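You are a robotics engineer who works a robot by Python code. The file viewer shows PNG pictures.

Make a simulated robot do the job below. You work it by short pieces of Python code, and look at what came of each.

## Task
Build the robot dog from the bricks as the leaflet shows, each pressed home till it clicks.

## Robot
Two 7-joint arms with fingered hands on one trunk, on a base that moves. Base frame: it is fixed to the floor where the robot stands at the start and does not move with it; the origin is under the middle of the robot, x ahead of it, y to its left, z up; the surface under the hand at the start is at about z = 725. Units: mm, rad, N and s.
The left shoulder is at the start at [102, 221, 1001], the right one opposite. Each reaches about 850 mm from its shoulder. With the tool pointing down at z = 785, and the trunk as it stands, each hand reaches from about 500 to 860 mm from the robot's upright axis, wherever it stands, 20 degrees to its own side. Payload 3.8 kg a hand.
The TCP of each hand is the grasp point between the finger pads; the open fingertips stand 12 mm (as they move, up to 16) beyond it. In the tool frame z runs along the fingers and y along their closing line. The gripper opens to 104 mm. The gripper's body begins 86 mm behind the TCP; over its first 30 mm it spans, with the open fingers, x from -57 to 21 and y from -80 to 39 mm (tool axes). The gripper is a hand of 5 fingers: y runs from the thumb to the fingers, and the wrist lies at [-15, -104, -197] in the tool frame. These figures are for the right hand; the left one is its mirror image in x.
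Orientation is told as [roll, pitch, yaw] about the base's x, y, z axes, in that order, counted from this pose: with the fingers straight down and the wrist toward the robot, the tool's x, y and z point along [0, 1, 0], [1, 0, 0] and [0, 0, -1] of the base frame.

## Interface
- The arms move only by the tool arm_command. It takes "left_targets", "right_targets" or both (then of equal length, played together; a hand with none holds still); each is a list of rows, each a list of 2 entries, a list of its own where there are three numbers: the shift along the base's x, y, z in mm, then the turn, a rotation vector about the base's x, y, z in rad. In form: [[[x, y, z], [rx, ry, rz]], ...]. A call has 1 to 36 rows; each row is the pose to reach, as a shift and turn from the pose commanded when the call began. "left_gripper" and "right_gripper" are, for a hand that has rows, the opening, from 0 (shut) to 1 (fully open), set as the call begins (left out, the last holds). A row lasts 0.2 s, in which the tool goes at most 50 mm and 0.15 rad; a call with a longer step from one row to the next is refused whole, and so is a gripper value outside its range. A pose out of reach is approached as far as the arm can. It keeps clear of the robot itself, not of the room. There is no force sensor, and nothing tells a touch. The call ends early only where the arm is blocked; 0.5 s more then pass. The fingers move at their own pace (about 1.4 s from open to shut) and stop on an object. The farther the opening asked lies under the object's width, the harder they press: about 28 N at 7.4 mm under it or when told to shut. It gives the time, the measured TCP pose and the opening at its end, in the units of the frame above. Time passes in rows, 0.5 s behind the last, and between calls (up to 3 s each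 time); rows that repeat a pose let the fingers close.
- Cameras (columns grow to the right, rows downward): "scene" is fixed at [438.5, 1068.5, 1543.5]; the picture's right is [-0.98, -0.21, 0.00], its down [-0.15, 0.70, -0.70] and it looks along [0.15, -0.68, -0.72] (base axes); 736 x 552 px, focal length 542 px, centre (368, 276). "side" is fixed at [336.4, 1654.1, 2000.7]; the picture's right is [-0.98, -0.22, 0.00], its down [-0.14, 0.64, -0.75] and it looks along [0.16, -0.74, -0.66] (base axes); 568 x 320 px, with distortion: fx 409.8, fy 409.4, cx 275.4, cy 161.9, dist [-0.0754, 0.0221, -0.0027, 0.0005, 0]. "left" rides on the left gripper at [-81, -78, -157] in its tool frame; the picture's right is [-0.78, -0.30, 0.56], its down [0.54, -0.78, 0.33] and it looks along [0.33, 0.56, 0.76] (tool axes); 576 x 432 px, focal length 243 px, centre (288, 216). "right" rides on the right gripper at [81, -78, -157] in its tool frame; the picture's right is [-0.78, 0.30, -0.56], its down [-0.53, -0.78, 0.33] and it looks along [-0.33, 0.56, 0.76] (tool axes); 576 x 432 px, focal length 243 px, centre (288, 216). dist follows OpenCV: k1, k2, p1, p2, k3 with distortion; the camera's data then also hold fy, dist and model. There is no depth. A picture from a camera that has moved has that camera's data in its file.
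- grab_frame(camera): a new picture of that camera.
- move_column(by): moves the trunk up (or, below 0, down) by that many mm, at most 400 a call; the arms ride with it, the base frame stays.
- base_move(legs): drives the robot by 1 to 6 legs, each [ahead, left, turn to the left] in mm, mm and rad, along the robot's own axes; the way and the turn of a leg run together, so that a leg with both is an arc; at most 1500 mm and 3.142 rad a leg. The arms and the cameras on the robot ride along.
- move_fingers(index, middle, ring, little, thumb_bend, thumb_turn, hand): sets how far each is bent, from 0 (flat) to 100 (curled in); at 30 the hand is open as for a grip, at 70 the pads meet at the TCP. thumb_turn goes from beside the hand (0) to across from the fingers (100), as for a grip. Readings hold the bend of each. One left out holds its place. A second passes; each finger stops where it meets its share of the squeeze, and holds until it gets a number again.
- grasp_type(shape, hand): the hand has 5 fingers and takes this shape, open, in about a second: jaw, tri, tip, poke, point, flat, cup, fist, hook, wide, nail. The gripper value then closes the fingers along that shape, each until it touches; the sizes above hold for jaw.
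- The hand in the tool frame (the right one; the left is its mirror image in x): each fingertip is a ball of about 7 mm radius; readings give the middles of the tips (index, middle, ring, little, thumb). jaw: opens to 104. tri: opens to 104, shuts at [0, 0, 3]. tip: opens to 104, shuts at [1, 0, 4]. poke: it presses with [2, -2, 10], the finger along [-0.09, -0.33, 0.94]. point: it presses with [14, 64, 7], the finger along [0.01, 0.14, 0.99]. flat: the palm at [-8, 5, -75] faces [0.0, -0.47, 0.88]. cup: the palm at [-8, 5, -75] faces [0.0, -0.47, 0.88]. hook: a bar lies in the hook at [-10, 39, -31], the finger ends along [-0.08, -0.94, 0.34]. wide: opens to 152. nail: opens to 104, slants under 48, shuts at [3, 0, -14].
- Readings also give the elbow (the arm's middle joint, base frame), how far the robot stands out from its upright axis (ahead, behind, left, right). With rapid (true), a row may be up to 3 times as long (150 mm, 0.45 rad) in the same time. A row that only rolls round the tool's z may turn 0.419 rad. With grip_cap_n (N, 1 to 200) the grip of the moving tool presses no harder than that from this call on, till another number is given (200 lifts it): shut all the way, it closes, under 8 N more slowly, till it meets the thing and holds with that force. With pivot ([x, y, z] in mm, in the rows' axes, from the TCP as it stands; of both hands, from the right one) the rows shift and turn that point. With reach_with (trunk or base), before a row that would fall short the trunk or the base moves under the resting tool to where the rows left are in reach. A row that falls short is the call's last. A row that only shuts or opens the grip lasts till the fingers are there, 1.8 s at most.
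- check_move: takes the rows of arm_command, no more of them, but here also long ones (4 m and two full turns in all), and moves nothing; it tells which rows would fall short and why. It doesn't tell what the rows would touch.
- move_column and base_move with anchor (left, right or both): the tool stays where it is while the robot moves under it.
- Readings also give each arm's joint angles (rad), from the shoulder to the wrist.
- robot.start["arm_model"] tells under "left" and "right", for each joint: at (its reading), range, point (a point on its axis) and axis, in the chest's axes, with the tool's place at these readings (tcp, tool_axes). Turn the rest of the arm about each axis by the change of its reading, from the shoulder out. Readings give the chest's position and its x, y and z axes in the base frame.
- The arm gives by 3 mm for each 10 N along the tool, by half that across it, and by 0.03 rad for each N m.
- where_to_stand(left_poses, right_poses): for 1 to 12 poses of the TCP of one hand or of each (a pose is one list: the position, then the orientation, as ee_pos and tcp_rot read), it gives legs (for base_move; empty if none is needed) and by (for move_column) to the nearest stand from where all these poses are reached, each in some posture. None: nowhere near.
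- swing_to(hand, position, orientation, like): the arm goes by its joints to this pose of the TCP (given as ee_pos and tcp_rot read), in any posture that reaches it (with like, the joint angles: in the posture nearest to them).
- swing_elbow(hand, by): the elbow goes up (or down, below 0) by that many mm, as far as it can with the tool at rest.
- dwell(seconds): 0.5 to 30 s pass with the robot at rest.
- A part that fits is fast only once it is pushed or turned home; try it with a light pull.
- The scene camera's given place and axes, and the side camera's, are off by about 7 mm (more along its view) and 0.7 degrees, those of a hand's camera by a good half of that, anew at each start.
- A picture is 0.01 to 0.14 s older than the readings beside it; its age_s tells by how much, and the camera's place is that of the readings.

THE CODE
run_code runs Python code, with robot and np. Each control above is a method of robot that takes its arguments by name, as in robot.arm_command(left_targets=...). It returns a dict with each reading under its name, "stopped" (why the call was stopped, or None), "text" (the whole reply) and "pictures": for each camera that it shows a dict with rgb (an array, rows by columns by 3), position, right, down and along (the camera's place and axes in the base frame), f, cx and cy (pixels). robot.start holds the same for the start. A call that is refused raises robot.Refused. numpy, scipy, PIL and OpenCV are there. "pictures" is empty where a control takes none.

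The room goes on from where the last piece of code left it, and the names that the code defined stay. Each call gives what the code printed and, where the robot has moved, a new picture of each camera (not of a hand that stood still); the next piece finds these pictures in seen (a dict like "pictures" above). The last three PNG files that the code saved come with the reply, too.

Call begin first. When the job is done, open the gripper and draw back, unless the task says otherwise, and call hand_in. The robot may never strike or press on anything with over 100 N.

Request:
begin()

```text
The code runs in /workdir/runs/start0.
clock: 0.0
left_ee_pos: [394.1, 447.3, 977.5]
left_tcp_rot: [0.0, 0.0, 0.0]
left_width: 103.6
left_shape: jaw
left_bend: [30.0, 30.0, 30.0, 30.0, 30.0, 97.0]
left_fingertips: [[-6.3, 57.9, 2.6], [10.6, 58.9, 4.2], [28.1, 59.6, 0.1], [43.4, 57.6, -19.2], [-0.1, -59.3, 1.9]]
left_joint angles: [0.159, 1.164, 1.068, 2.136, 1.443, -1.89, 0.211]
left_elbow: [101.0, 497.9, 908.6]
right_ee_pos: [456.9, 61.5, 946.9]
right_tcp_rot: [-0.001, -0.002, 0.001]
right_width: 103.9
right_shape: jaw
right_bend: [30.0, 30.0, 30.0, 30.0, 30.0, 97.0]
right_fingertips: [[5.7, 57.7, 3.0], [-10.8, 59.5, 4.7], [-28.0, 58.7, 0.4], [-43.4, 57.7, -18.8], [0.1, -58.4, 2.6]]
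right_joint angles: [1.927, 0.213, -1.161, 1.97, -2.077, 1.998, -1.625]
right_elbow: [392.8, -257.3, 1018.4]
trunk travel left (down, up): [-100.0, 356.0]
robot x, y, heading: [-1.8, -0.7, -0.004]
stands out: [533.0, 316.0, 563.0, 324.0]
chest position: [65.4, -1.0, 1014.1]
chest axes: [[0.9459, 0.0, -0.3245], [0.0, 1.0, -0.0001], [0.3245, 0.0001, 0.9459]]
at 0 s; pictures: scene, right, left, side
```

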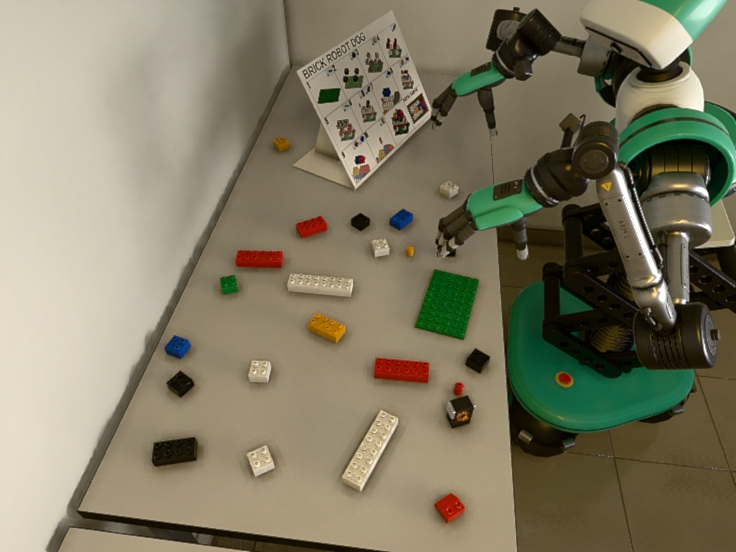

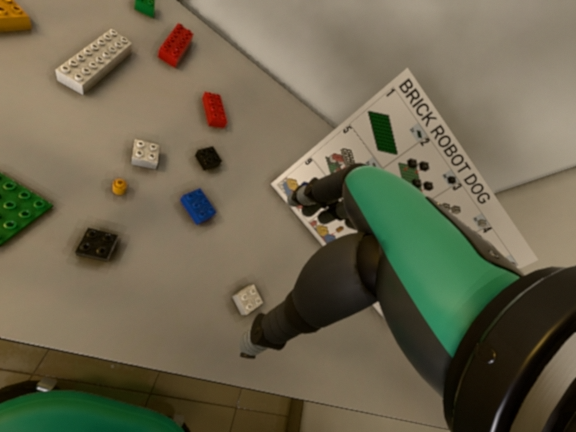

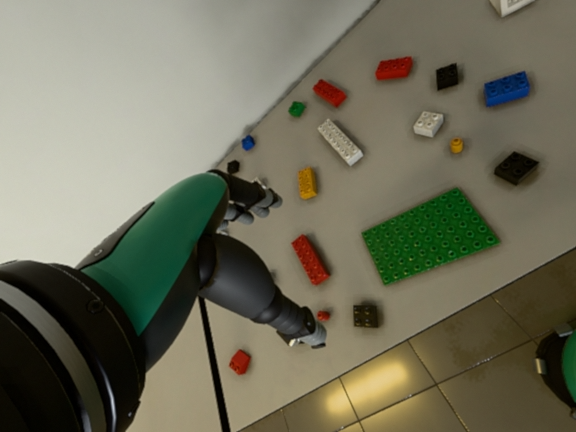

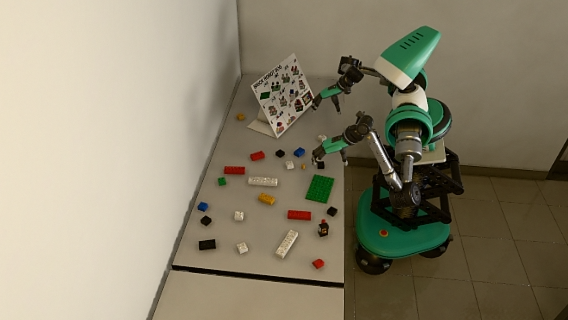

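```python
import numpy as np, cv2, json
from PIL import Image
print(robot.start.keys())
for k,v in robot.start.items():
    if k not in ('pictures','text'): print(k, v)
for c,p in robot.start['pictures'].items():
    print(c, {k:(v if k!='rgb' else v.shape) for k,v in p.items()})
im=robot.start['pictures']['scene']['rgb']
Image.fromarray(im[0:200,270:450]).resize((1080,1200),Image.LANCZOS).save('a.png')
Image.fromarray(im[170:540,130:510]).resize((1140,1110),Image.LANCZOS).save('b.png')
```

```text
dict_keys(['stopped', 'text', 'clock', 'left_ee_pos', 'left_tcp_rot', 'left_width', 'left_shape', 'left_bend', 'left_fingertips', 'left_joint angles', 'left_elbow', 'right_ee_pos', 'right_tcp_rot', 'right_width', 'right_shape', 'right_bend', 'right_fingertips', 'right_joint angles', 'right_elbow', 'trunk travel left (down, up)', 'robot x, y, heading', 'stands out', 'chest position', 'chest axes', 'pictures', 'arm_model'])
stopped None
clock 0.0
left_ee_pos [394.1, 447.3, 977.5]
left_tcp_rot [0.0, 0.0, 0.0]
left_width 103.6
left_shape jaw
left_bend [30.0, 30.0, 30.0, 30.0, 30.0, 97.0]
left_fingertips [[-6.3, 57.9, 2.6], [10.6, 58.9, 4.2], [28.1, 59.6, 0.1], [43.4, 57.6, -19.2], [-0.1, -59.3, 1.9]]
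left_joint angles [0.159, 1.164, 1.068, 2.136, 1.443, -1.89, 0.211]
left_elbow [101.0, 497.9, 908.6]
right_ee_pos [456.9, 61.5, 946.9]
right_tcp_rot [-0.001, -0.002, 0.001]
right_width 103.9
right_shape jaw
right_bend [30.0, 30.0, 30.0, 30.0, 30.0, 97.0]
right_fingertips [[5.7, 57.7, 3.0], [-10.8, 59.5, 4.7], [-28.0, 58.7, 0.4], [-43.4, 57.7, -18.8], [0.1, -58.4, 2.6]]
right_joint angles [1.927, 0.213, -1.161, 1.97, -2.077, 1.998, -1.625]
right_elbow [392.8, -257.3, 1018.4]
trunk travel left (down, up) [-100.0, 356.0]
robot x, y, heading [-1.8, -0.7, -0.004]
stands out [533.0, 316.0, 563.0, 324.0]
chest position [65.4, -1.0, 1014.1]
chest axes [[0.9459, 0.0, -0.3245], [0.0, 1.0, -0.0001], [0.3245, 0.0001, 0.9459]]
arm_model {'left': {'at': [0.159, 1.16344, 1.06832, 2.13698, 1.44286, -1.89002, 0.21153], 'range': [[-1.15192, 2.96706], [-0.40143, 2.56563], [-2.56563, 2.56563], [0.03491, 2.51327], [-2.86234, 2.86234], [-2.00713, 2.00713], [-3.00197, 3.00197]], 'point': [[39.6, 151.9, 0.2], [39.6, 221.0, 0.2], [45.1, 301.4, -34.1], [68.2, 499.4, -88.2], [102.6, 506.8, 15.0], [160.5, 462.3, 225.7], [206.1, 462.3, 194.9]], 'axis': [[0.0, -1.0, -0.0001], [0.9873, 0.0, 0.1586], [-0.0628, -0.9182, 0.391], [0.9355, -0.1907, -0.2976], [-0.2598, 0.1997, -0.9448], [-0.1183, -0.9776, -0.1741], [-0.8285, 0.0006, 0.5601]], 'slides': [False, False, False, False, False, False, False], 'tcp': [323.3, 447.2, 73.0], 'tool_axes': [[0.0008, 1.0, 0.0002], [0.9459, -0.0008, 0.3246], [0.3246, -0.0001, -0.9459]]}, 'right': {'at': [1.92649, 0.21345, -1.16134, 1.9703, -2.07712, 1.99893, -1.62525], 'range': [[-1.15192, 2.96706], [-0.40143, 2.56563], [-2.56563, 2.56563], [0.03491, 2.51327], [-2.86234, 2.86234], [-2.00713, 2.00713], [-3.00197, 3.00197]], 'point': [[39.6, -152.2, 0.2], [39.6, -221.2, 0.1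], [119.9, -239.8, 30.0], [308.4, -256.6, 112.6], [300.7, -156.7, 155.7], [230.2, 45.8, 216.8], [275.7, 45.9, 186.0]], 'axis': [[0.0, -1.0, -0.0001], [0.3485, 0.0001, -0.9373], [0.916, -0.2119, 0.3406], [-0.3988, -0.3892, 0.8304], [-0.3163, 0.9083, 0.2738], [-0.5595, 0.0545, -0.8271], [0.8283, 0.0002, -0.5603]], 'slides': [False, False, False, False, False, False, False], 'tcp': [392.9, 60.9, 64.1], 'tool_axes': [[-0.0001, 1.0, 0.0002], [0.946, 0.0, 0.3243], [0.3243, 0.0002, -0.946]]}}
scene {'position': array([ 438.5, 1068.5, 1543.5]), 'right': array([-0.9772, -0.2125,  0.    ]), 'down': array([-0.1521,  0.6992, -0.6985]), 'along': array([ 0.1484, -0.6826, -0.7156]), 'f': 542.0, 'cx': 368.0, 'cy': 276.0, 'age_s': 0.067, 'rgb': (552, 736, 3)}
right {'position': array([ 379.9,  143.5, 1102. ]), 'right': array([ 0.2964, -0.7761,  0.5566]), 'down': array([-0.7767, -0.535 , -0.3325]), 'along': array([ 0.5559, -0.3337, -0.7613]), 'f': 243.4, 'cx': 288.0, 'cy': 216.0, 'age_s': 0.038, 'rgb': (432, 576, 3)}
left {'position': array([ 316.8,  365.6, 1135.2]), 'right': array([-0.2976, -0.7749, -0.5576]), 'down': array([-0.7768,  0.5361, -0.3304]), 'along': array([ 0.555 ,  0.3349, -0.7615]), 'f': 243.4, 'cx': 288.0, 'cy': 216.0, 'age_s': 0.04, 'rgb': (432, 576, 3)}
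side {'position': array([ 336.4, 1654.1, 2000.7]), 'right': array([-0.9763, -0.2165,  0.    ]), 'down': array([-0.142 ,  0.6403, -0.7549]), 'along': array([ 0.1634, -0.737 , -0.6559]), 'f': 409.8, 'cx': 275.4, 'cy': 161.9, 'fy': 409.4, 'dist': array([-0.0754,  0.0221, -0.0027,  0.0005,  0.    ]), 'model': 'radial', 'age_s': 0.113, 'rgb': (320, 568, 3)}
at 0 s; pictures: a.png, b.png
```

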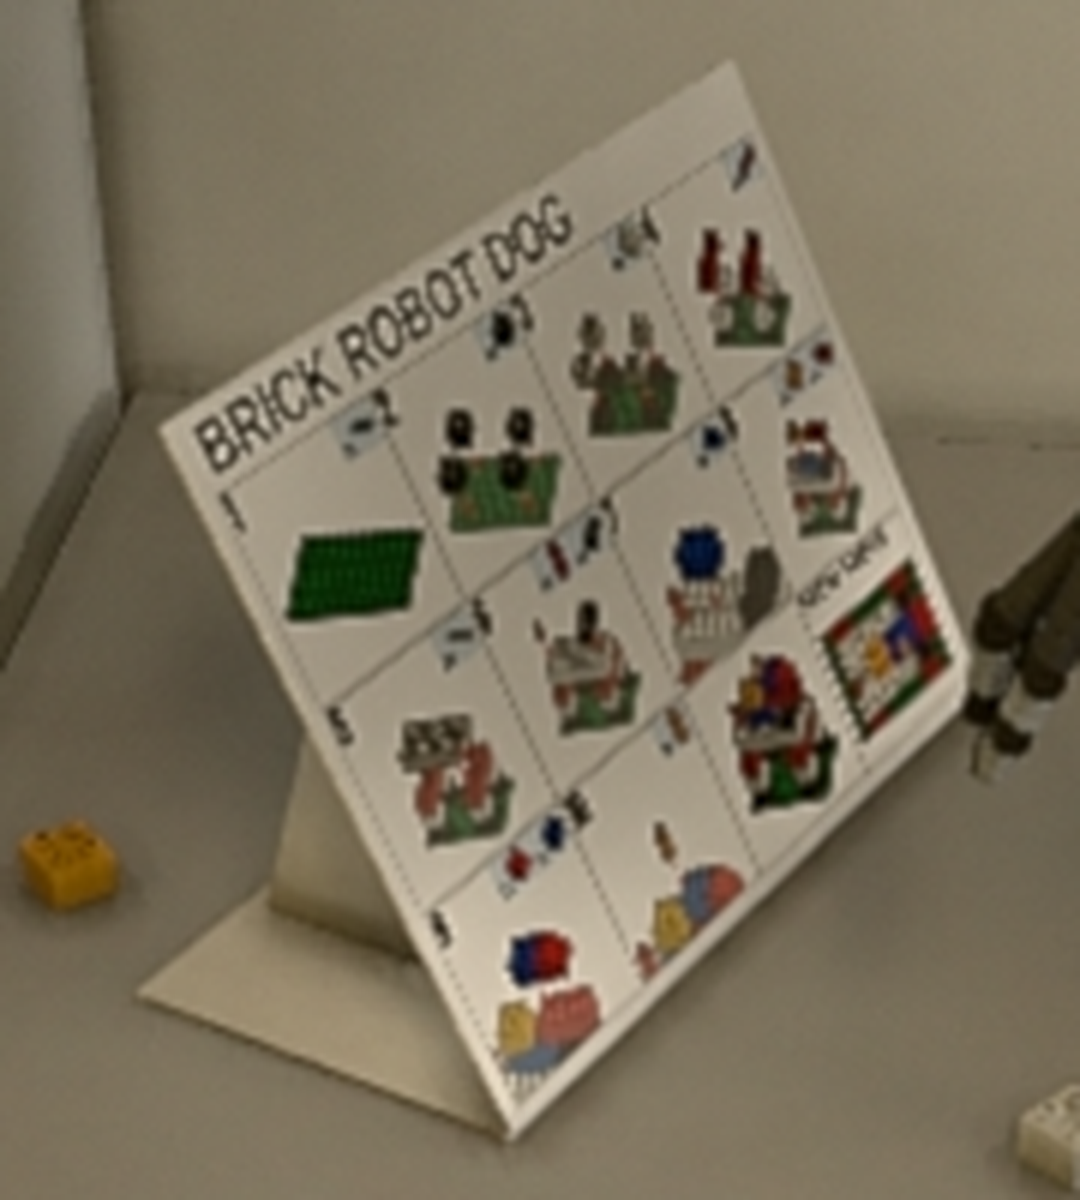

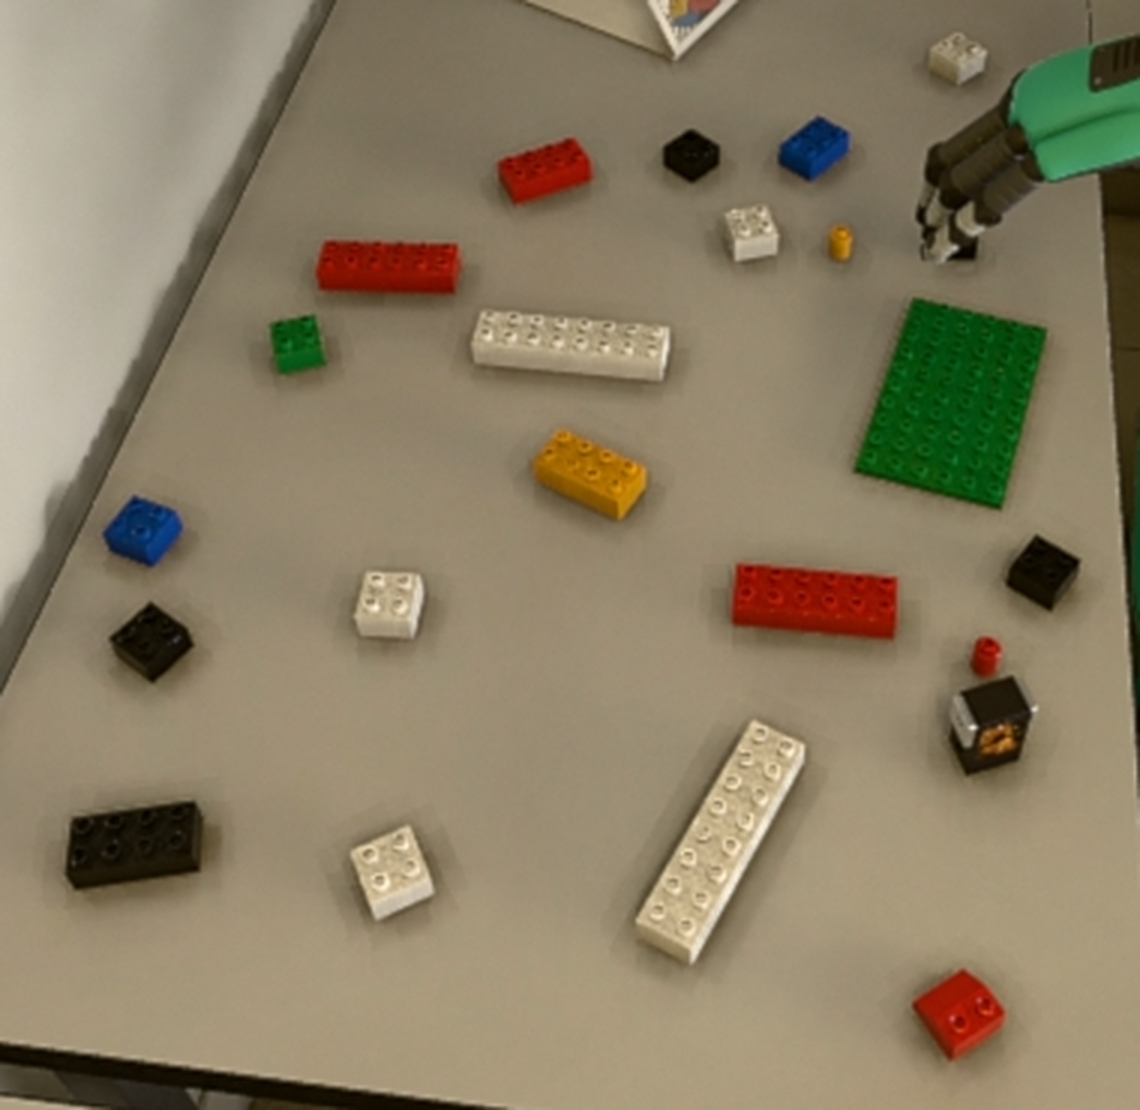

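```python
from scipy.spatial.transform import Rotation as Rot
from scipy.optimize import least_squares
np.set_printoptions(precision=2,suppress=True,linewidth=160)
R0=np.array([[0,1,0],[1,0,0],[0,0,-1.]]).T
def rpy2R(r): return Rot.from_euler('xyz',r).as_matrix()@R0
def R2rpy(R): return Rot.from_matrix(R@R0.T).as_euler('xyz')
def Rz(a): return Rot.from_rotvec([0,0,a]).as_matrix()
def camR(p):
    M=np.array([p['right'],p['down'],p['along']]).T
    u,s,vt=np.linalg.svd(M); return u@vt
def ray(p,uv):
    uv=np.asarray(uv,float)
    if 'dist' in p:
        K=np.array([[p['f'],0,p['cx']],[0,p['fy'],p['cy']],[0,0,1]])
        x,y=cv2.undistortPoints(uv.reshape(1,1,2),K,p['dist']).ravel()
    else: x,y=(uv[0]-p['cx'])/p['f'],(uv[1]-p['cy'])/p['f']
    d=camR(p)@np.array([x,y,1]); return np.array(p['position'],float),d/np.linalg.norm(d)
def bp(p,uv,z):
    o,d=ray(p,uv); return o+d*(z-o[2])/d[2]
def proj(p,X):
    X=np.asarray(X,float); q=(X-p['position'])@camR(p)
    return np.stack([p['cx']+p['f']*q[...,0]/q[...,2],p['cy']+p['f']*q[...,1]/q[...,2]],-1)
def tri(obs):
    A=np.zeros((3,3));b=np.zeros(3)
    for p,uv in obs:
        o,d=ray(p,uv);M=np.eye(3)-np.outer(d,d);A+=M;b+=M@o
    return np.linalg.solve(A,b)
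P0=robot.start['pictures']
TL=tri([(P0['scene'],(296.5,71)),(P0['right'],(407,68))]);BL=tri([(P0['scene'],(355,189.5)),(P0['right'],(271,183))])
TR=tri([(P0['scene'],(392,10)),(P0['right'],(538,261))])
print(TL,BL,TR, np.linalg.norm(TL-BL),np.linalg.norm(TR-TL), bp(P0['scene'],(355,189.5),725))
n=np.cross(BL-TL,TR-TL);n/=np.linalg.norm(n);print(n)
items={'yel22':(282,144),'wh22a':(449,189),'red24':(311,226),'blk22a':(360,221),'blue23':(401,218),'wh22b':(380,247),'yel1':(410,251),'red26a':(259,258),'grn22':(229,284),'wh28a':(320,284),'yel24':(326,327),'blue22':(177,346),'blk22b':(180,383),'wh22c':(260,370),'red26b':(401,370),'blk22c':(477,360),'red1':(459,388),'sharp':(460,412),'blk24':(175,451),'wh22d':(261,460),'wh28b':(370,449),'redslope':(450,507),'plate':(447,303)}
for k,v in items.items(): print(k,bp(P0['scene'],v,738))
for v in [(434,269),(479,279),(464,338),(415,326),(80,513),(514,548),(491,130),(292,68)]: print(v,bp(P0['scene'],v,728))
```

```text
[ 832.29  -10.32 1001.47] [688.51  42.72 750.4 ] [ 700.81 -417.28  997.67] 294.1421914399045 427.69305514347093 [704.23  -0.62 725.  ]
[-0.81  0.26  0.52]
yel22 [ 941.32 -141.16  738.  ]
wh22a [474.26 -34.83 738.  ]
red24 [766.58 171.96 738.  ]
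blk22a [661.23 130.94 738.  ]
blue23 [570.72 100.21 738.  ]
wh22b [598.74 207.78 738.  ]
yel1 [532.45 206.49 738.  ]
red26a [845.65 297.11 738.  ]
grn22 [878.78 383.   738.  ]
wh28a [696.73 343.4  738.  ]
yel24 [654.82 449.6  738.  ]
blue22 [911.44 551.31 738.  ]
blk22b [870.12 624.14 738.  ]
wh22c [743.43 568.91 738.  ]
red26b [498.71 515.68 738.  ]
blk22c [368.43 465.28 738.  ]
red1 [394.4  531.05 738.  ]
sharp [388.22 577.35 738.  ]
blk24 [821.31 742.29 738.  ]
wh22d [683.43 727.56 738.  ]
wh28b [521.12 673.56 738.  ]
redslope [387.43 737.24 738.  ]
plate [436.79 339.92 738.  ]
(434, 269) [474.73 240.38 728.  ]
(479, 279) [378.94 249.84 728.  ]
(464, 338) [395.38 412.16 728.  ]
(415, 326) [490.41 403.05 728.  ]
(80, 513) [918.63 857.72 728.  ]
(514, 548) [292.3  771.01 728.  ]
(491, 130) [ 388.44 -352.73  728.  ]
(292, 68) [1064.99 -610.05  728.  ]
at 0 s; pictures: none, as the robot has not moved
```

```python
S={'r':dict(robot.start)}
CMD={h:[np.array(robot.start[h+'_ee_pos'],float),rpy2R(robot.start[h+'_tcp_rot'])] for h in ('left','right')}
def upd(r):
    S['r']=r; return r
def pose(h,r=None):
    r=r or S['r']; return np.array(r[h+'_ee_pos'],float),rpy2R(r[h+'_tcp_rot'])
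def rows_to(h,wps,step=40,astep=0.12,hold=0):
    p0,Q0=CMD[h]; rows=[]; p,Q=p0,Q0
    for (p1,Q1) in wps:
        p1=np.array(p1,float); Q1=Q if Q1 is None else Q1
        rv=Rot.from_matrix(Q1@Q.T).as_rotvec()
        n=max(1,int(np.ceil(max(np.linalg.norm(p1-p)/step,np.linalg.norm(rv)/astep)-1e-9)))
        for i in range(1,n+1):
            pi=p+(p1-p)*i/n; Qi=Rot.from_rotvec(rv*i/n).as_matrix()@Q
            rows.append((pi,Qi))
        p,Q=p1,Q1
    rows+= [rows[-1]]*hold
    return rows
def rel(h,rows):
    p0,Q0=CMD[h]
    return [[(p-p0).tolist(),Rot.from_matrix(Q@Q0.T).as_rotvec().tolist()] for p,Q in rows]
def go(h,wps,step=40,astep=0.12,hold=0,grip=None,quiet=False,**kw):
    rows=rows_to(h,wps,step,astep,hold)
    for i in range(0,len(rows),36):
        ch=rows[i:i+36]; a={h+'_targets':rel(h,ch)}
        if grip is not None and i==0: a[h+'_gripper']=grip
        r=upd(robot.arm_command(**a,**kw))
        CMD[h]=[ch[-1][0].copy(),ch[-1][1].copy()]
        if r['stopped']:
            print('STOPPED',r['stopped'],r['text'][:500]); CMD[h]=list(pose(h)); break
    p,Q=pose(h)
    e=p-CMD[h][0]; er=Rot.from_matrix(Q@CMD[h][1].T).as_rotvec()
    if not quiet: print(h,'at',p,'err',e,'rot err mrad',er*1000,'w',r[h+'_width'])
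    return r
def chk(h,wps):
    rows=[(np.array(p,float),Q) for p,Q in wps]
    r=robot.check_move(**{h+'_targets':rel(h,rows)}); return r['text']
def grab(c):
    r=robot.grab_frame(camera=c); return r['pictures'][c]
def save(im,name,scale=1,crop=None):
    if isinstance(im,dict): im=im['rgb']
    if crop: im=im[max(crop[1],0):crop[3],max(crop[0],0):crop[2]]
    im=Image.fromarray(np.ascontiguousarray(im))
    if scale!=1: im=im.resize((int(im.width*scale),int(im.height*scale)),Image.BICUBIC)
    im.save(name)
# camera in tool frame
CT={}
for h in ('left','right'):
    p,Q=pose(h,robot.start); c=P0[h]
    CT[h]=(Q.T@(c['position']-p),Q.T@camR(c)); print(h,CT[h])
def camat(h,p,Q):
    t,M=CT[h]; W=Q@M
    return dict(position=p+Q@t,right=W[:,0],down=W[:,1],along=W[:,2],f=243.4,cx=288.,cy=216.)
C=np.array([705,-205,862.]);n=np.array([-0.81,0.26,0.52])
for yaw in (0,-0.4,-0.7,-1.0):
  for pitch in (0,0.3):
    Q=Rz(yaw)@rpy2R([0,pitch,0]); cp=C+n*280; p=cp-Q@CT['right'][0]
    print(yaw,pitch,p,proj(camat('right',p,Q),C),(p-C)@n, chk('right',[(p,Q)])[:300])
```

```text
left (array([ -81.7,  -77.3, -157.7]), array([[-0.77,  0.54,  0.33],
       [-0.3 , -0.78,  0.55],
       [ 0.56,  0.33,  0.76]]))
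right (array([  81.92,  -76.61, -155.34]), array([[-0.78, -0.53, -0.33],
       [ 0.3 , -0.78,  0.55],
       [-0.56,  0.33,  0.76]]))
0 0 [ 554.81 -214.12  852.26] [328.12 132.74] 114.22173188840392 every row is in reach
right fingertips at the last pose, as now bent (base frame): [[613.0, -209.0, 849.0], [614.0, -226.0, 848.0], [614.0, -243.0, 852.0], [612.0, -258.0, 871.0], [496.0, -215.0, 851.0]]
0 0.3 [ 505.48 -214.12  836.56] [390.1   64.11] 146.01141790031267 every row is in reach
right fingertips at the last pose, as now bent (base frame): [[560.0, -209.0, 817.0], [561.0, -226.0, 815.0], [562.0, -243.0, 819.0], [565.0, -258.0, 838.0], [448.0, -215.0, 852.0]]
-0.4 0 [ 516.86 -237.49  852.26] [260.11  63.36] 138.88547075350695 every row is in reach
right fingertips at the last pose, as now bent (base frame): [[573.0, -255.0, 849.0], [567.0, -271.0, 848.0], [560.0, -287.0, 852.0], [553.0, -300.0, 871.0], [462.0, -215.0, 851.0]]
-0.4 0.3 [ 471.43 -218.28  836.56] [319.45 -31.55] 172.5154328642991 every row is in reach
right fingertips at the last pose, as now bent (base frame): [[524.0, -235.0, 817.0], [518.0, -250.0, 815.0], [512.0, -267.0, 819.0], [510.0, -282.0, 838.0], [419.0, -197.0, 852.0]]
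-0.7 0 [ 484.02 -244.21  852.26] [185.22  10.44] 163.739105983214 every row is in reach
right fingertips at the last pose, as now bent (base frame): [[532.0, -277.0, 849.0], [522.0, -291.0, 848.0], [511.0, -304.0, 852.0], [500.0, -314.0, 871.0], [439.0, -207.0, 851.0]]
-0.7 0.3 [ 446.29 -212.43  836.56] [ 235.3  -106.59] 194.3952117929158 every row is in reach
right fingertips at the last pose, as now bent (base frame): [[492.0, -243.0, 817.0], [481.0, -257.0, 815.0], [471.0, -271.0, 819.0], [464.0, -284.0, 838.0], [403.0, -176.0, 852.0]]
-1.0 0 [ 450.66 -240.93  852.26] [ 72.08 -47.25] 191.61506927777282 every row is in reach
right fingertips at the last pose, as now bent (base frame): [[487.0, -287.0, 849.0], [473.0, -297.0, 848.0], [459.0, -306.0, 852.0], [445.0, -313.0, 871.0], [419.0, -192.0, 851.0]]
-1.0 0.3 [ 424.01 -199.42  836.56] [ 108.17 -185.02] 215.82957553506978 every row is in reach
right fingertips at the last pose, as now bent (base frame): [[458.0, -243.0, 817.0], [444.0, -252.0, 815.0], [431.0, -262.0, 819.0], [420.0, -274.0, 838.0], [393.0, -152.0, 852.0]]
at 0 s; pictures: scene, side
```

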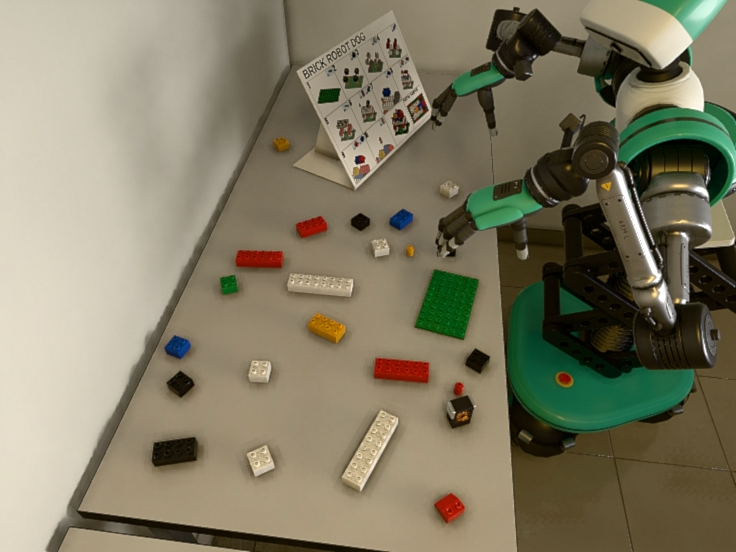

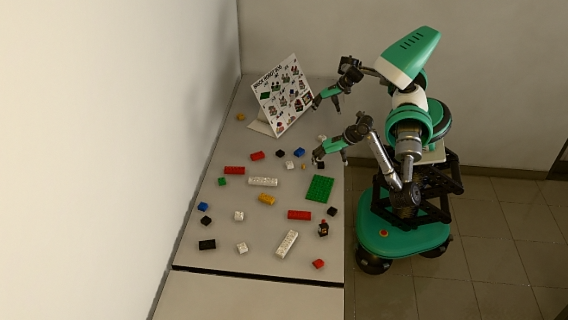

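```python
Q=Rz(-0.8)@rpy2R([0,-0.35,0]); cp=C+n*290; p=cp-Q@CT['right'][0]
print(p,proj(camat('right',p,Q),C),(p-C)@n, chk('right',[(p,Q)])[:300])
r=go('right',[([450,-100,950],Rz(-0.4)@R0),(p,Q)])
def rectify(c,O,U,V,w,h,s):
    # O origin, U,V unit axes in mm, s px per mm
    uu,vv=np.meshgrid(np.arange(int(w*s))/s,np.arange(int(h*s))/s)
    X=np.asarray(O)+uu[...,None]*np.asarray(U)+vv[...,None]*np.asarray(V)
    m=proj(c,X).astype(np.float32)
    return cv2.remap(c['rgb'],m[...,0]-0.5,m[...,1]-0.5,cv2.INTER_CUBIC)
L1=grab('right'); save(L1,'a.png',2)
```

```text
[ 498.58 -276.51  893.15] [97.81 90.15] 164.8067033020506 every row is in reach
right fingertips at the last pose, as now bent (base frame): [[541.0, -313.0, 910.0], [530.0, -325.0, 910.0], [517.0, -336.0, 913.0], [500.0, -341.0, 931.0], [460.0, -238.0, 871.0]]
right at [ 498.9 -277.6  891.5] err [ 0.32 -1.09 -1.65] rot err mrad [ 1.56  4.13 -2.68] w 103.7
at 3 s; pictures: scene, right, side, a.png
```

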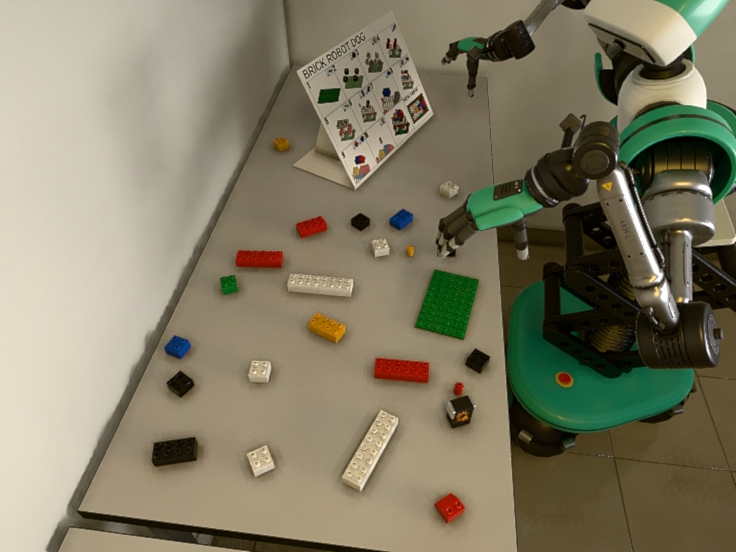

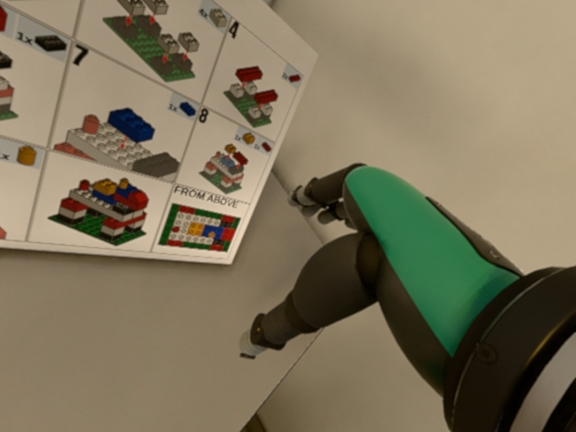

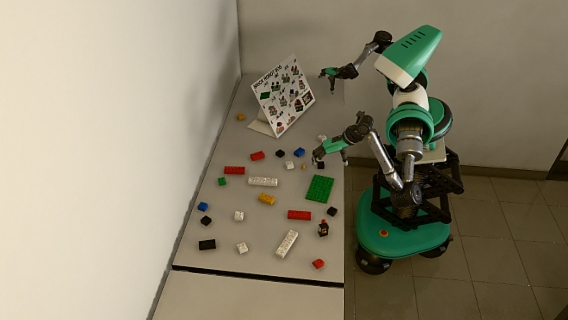

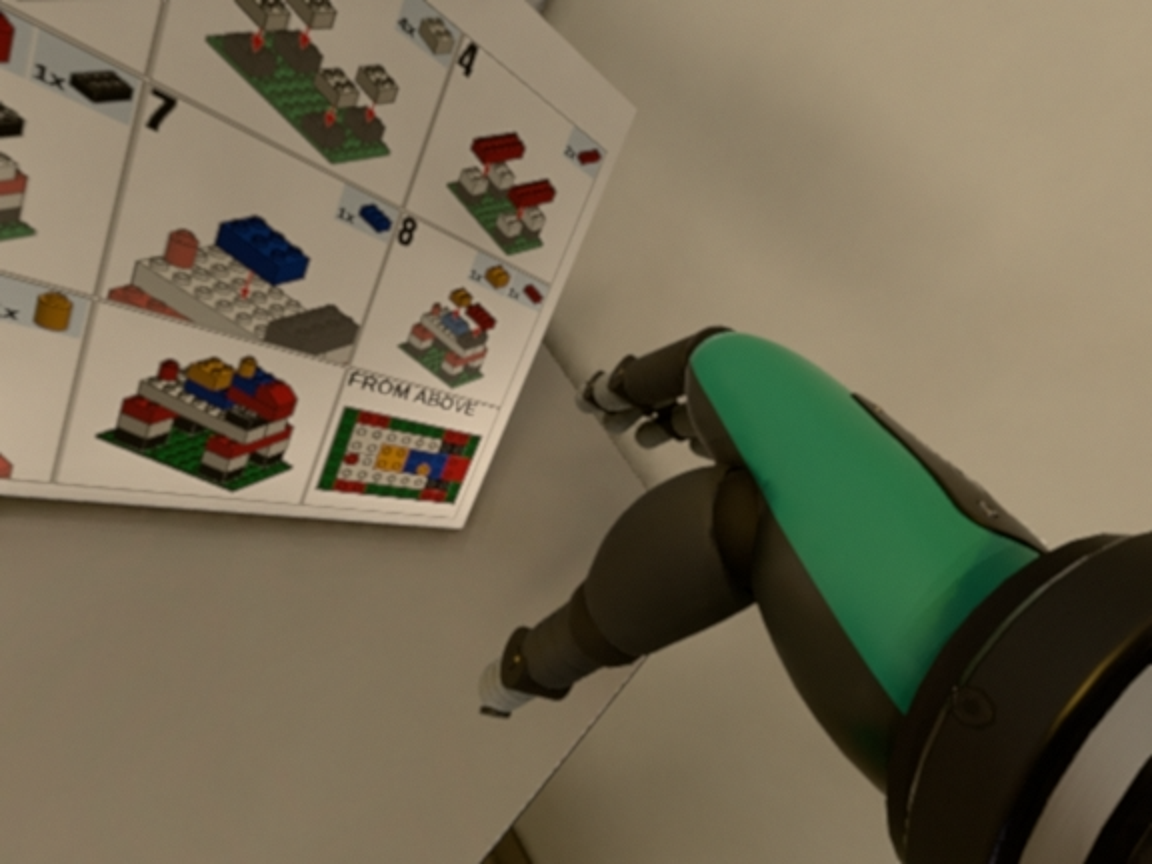

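```python
BR=tri([(P0['scene'],(434,116)),(L1,(231,264.5))]);TR=tri([(P0['scene'],(392,10)),(L1,(318,55)),(P0['right'],(538,261))])
print(BR,TR,BL,TL)
# fit rectangle
obs=[(P0['scene'],0,(296.5,71)),(P0['right'],0,(407,68)),(P0['scene'],3,(355,189.5)),(P0['right'],3,(271,183)),(P0['scene'],1,(392,10)),(P0['right'],1,(538,261)),(L1,1,(318,55)),(L1,2,(231,264.5)),(P0['scene'],2,(434,116))]
def corners(x):
    O=x[:3];yaw,t,w,h=x[3:]
    U=np.array([np.sin(yaw),-np.cos(yaw),0]); Nn=np.array([-np.cos(yaw),-np.sin(yaw),0]); V=Nn*np.sin(t)+np.array([0,0,-np.cos(t)])
    return [O,O+U*w,O+U*w+V*h,O+V*h],U,V
def res(x):
    cs,_,_=corners(x); return np.concatenate([(proj(c,cs[i])-uv)*(0.3 if c['f']>500 else 1) for c,i,uv in obs])
s=least_squares(res,[*TL,-0.3,0.5,420,297]); print(s.x,s.fun)
cs,LU,LV=corners(s.x); LO=cs[0]; LN=np.cross(LV,LU); print(cs,LN); LW,LH=s.x[5:]
```

```text
[ 550.93 -328.67  764.98] [ 700.47 -408.55  996.16] [688.51  42.72 750.4 ] [ 832.29  -10.32 1001.47]
[830.97  -5.66 991.3   -0.33   0.53 414.21 293.4 ] [ 0.17  3.25 -0.18  0.17  0.35  2.02  1.11 -0.29 -0.59  2.84 -0.46 -1.09  1.47 -0.43  0.35  0.39 -0.56  1.45]
[array([830.97,  -5.66, 991.3 ]), array([ 697.66, -397.83,  991.3 ]), array([ 557.77, -350.28,  737.82]), array([691.09,  41.89, 737.82])] [-0.82  0.28  0.5 ]
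at 3 s; pictures: none, as the robot has not moved
```

```python
Q=CMD['right'][1]
tips=np.array(S['r']['right_fingertips'])
plan=[]
for (u,v) in [(350,180),(250,180),(150,180),(60,180),(60,80),(150,80),(250,80),(350,80)]:
    cp=LO+LU*u+LV*v+LN*215; p=cp-Q@CT['right'][0]
    W=p+tips@Q.T
    print(u,v,p,((W-LO)@LN).min(),W[:,2].min(),chk('right',[(p,Q)])[:40])
    plan.append((u,v,p))
```

```text
350 180 [ 485.12 -394.99  824.41] 54.4138002303771 801.9389548997625 every row is in reach
right fingertips a
250 180 [ 517.3  -300.31  824.41] 54.413800230377184 801.9389548997625 every row is in reach
right fingertips a
150 180 [ 549.49 -205.63  824.41] 54.41380023037724 801.9389548997625 every row is in reach
right fingertips a
60 180 [ 578.45 -120.42  824.41] 54.41380023037724 801.9389548997625 every row is in reach
right fingertips a
60 80 [ 626.13 -136.63  910.8 ] 54.41380023037709 888.3347464674208 every row is in reach
right fingertips a
150 80 [ 597.16 -221.84  910.8 ] 54.413800230377106 888.3347464674208 every row is in reach
right fingertips a
250 80 [ 564.98 -316.52  910.8 ] 54.41380023037715 888.3347464674208 every row is in reach
right fingertips a
350 80 [ 532.79 -411.2   910.8 ] 54.41380023037708 888.3347464674208 every row is in reach
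right fingertips a
at 3 s; pictures: scene, side
```

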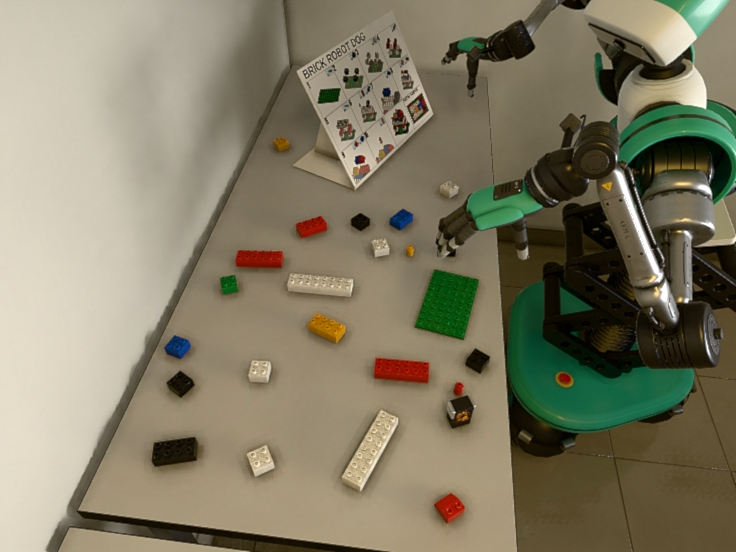

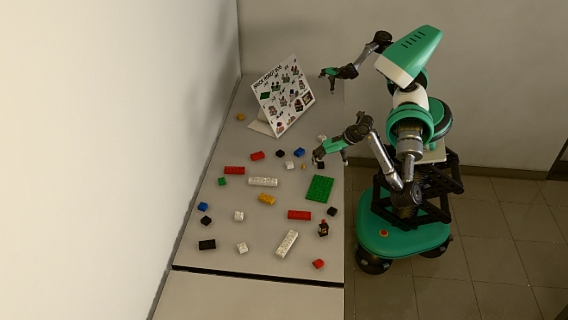

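```python
LP={}
for (u,v,p) in [plan[i] for i in (1,0,7,6,5,4,3,2)]:
    r=go('right',[(p,Q)],hold=1)
    LP[(u,v)]=grab('right')
def panel(c,u0,v0,w,h,s=5): return rectify(c,LO+LU*u0+LV*v0,LU,LV,w,h,s)
a=np.hstack([panel(LP[(60,80)],0,20,110,105),panel(LP[(150,80)],100,20,110,105)])
b=np.hstack([panel(LP[(250,80)],205,20,110,105),panel(LP[(350,80)],305,20,110,105)])
save(np.vstack([a,b]),'a.png')
a=np.hstack([panel(LP[(60,180)],0,110,110,105),panel(LP[(150,180)],100,110,110,105)])
b=np.hstack([panel(LP[(250,180)],205,110,110,105),panel(LP[(350,180)],305,110,110,105)])
save(np.vstack([a,b]),'b.png')
a=np.hstack([panel(LP[(60,180)],0,195,110,105),panel(LP[(150,180)],100,195,110,105)])
b=np.hstack([panel(LP[(250,180)],205,195,110,105),panel(LP[(350,180)],305,195,110,105)])
save(np.vstack([a,b]),'c.png')
```

```text
right at [ 518.6 -301.3  823.3] err [ 1.3  -0.99 -1.11] rot err mrad [ 1.56  4.13 -2.68] w 103.7
right at [ 485.1 -396.8  823.9] err [-0.02 -1.81 -0.51] rot err mrad [ 5.49  0.08 -0.64] w 103.7
right at [ 533.4 -414.   911.6] err [ 0.61 -2.8   0.8 ] rot err mrad [ 4.84  0.76 -1.98] w 103.7
right at [ 566.3 -318.9  910.2] err [ 1.32 -2.38 -0.6 ] rot err mrad [ 4.84  0.76 -1.98] w 103.7
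right at [ 595.  -224.2  911.4] err [-2.16 -2.36  0.6 ] rot err mrad [ 4.84  0.76 -1.98] w 103.7
right at [ 625.6 -138.   909.2] err [-0.53 -1.37 -1.6 ] rot err mrad [ 4.18  1.43 -2.32] w 103.7
right at [ 577.7 -122.1  826.2] err [-0.75 -1.68  1.79] rot err mrad [ 2.68 -1.33 -0.97] w 103.7
right at [ 547.3 -207.5  823. ] err [-2.19 -1.87 -1.41] rot err mrad [ 4.12  0.06 -0.98] w 103.7
at 12 s; pictures: scene, right, side, a.png, b.png, c.png
```

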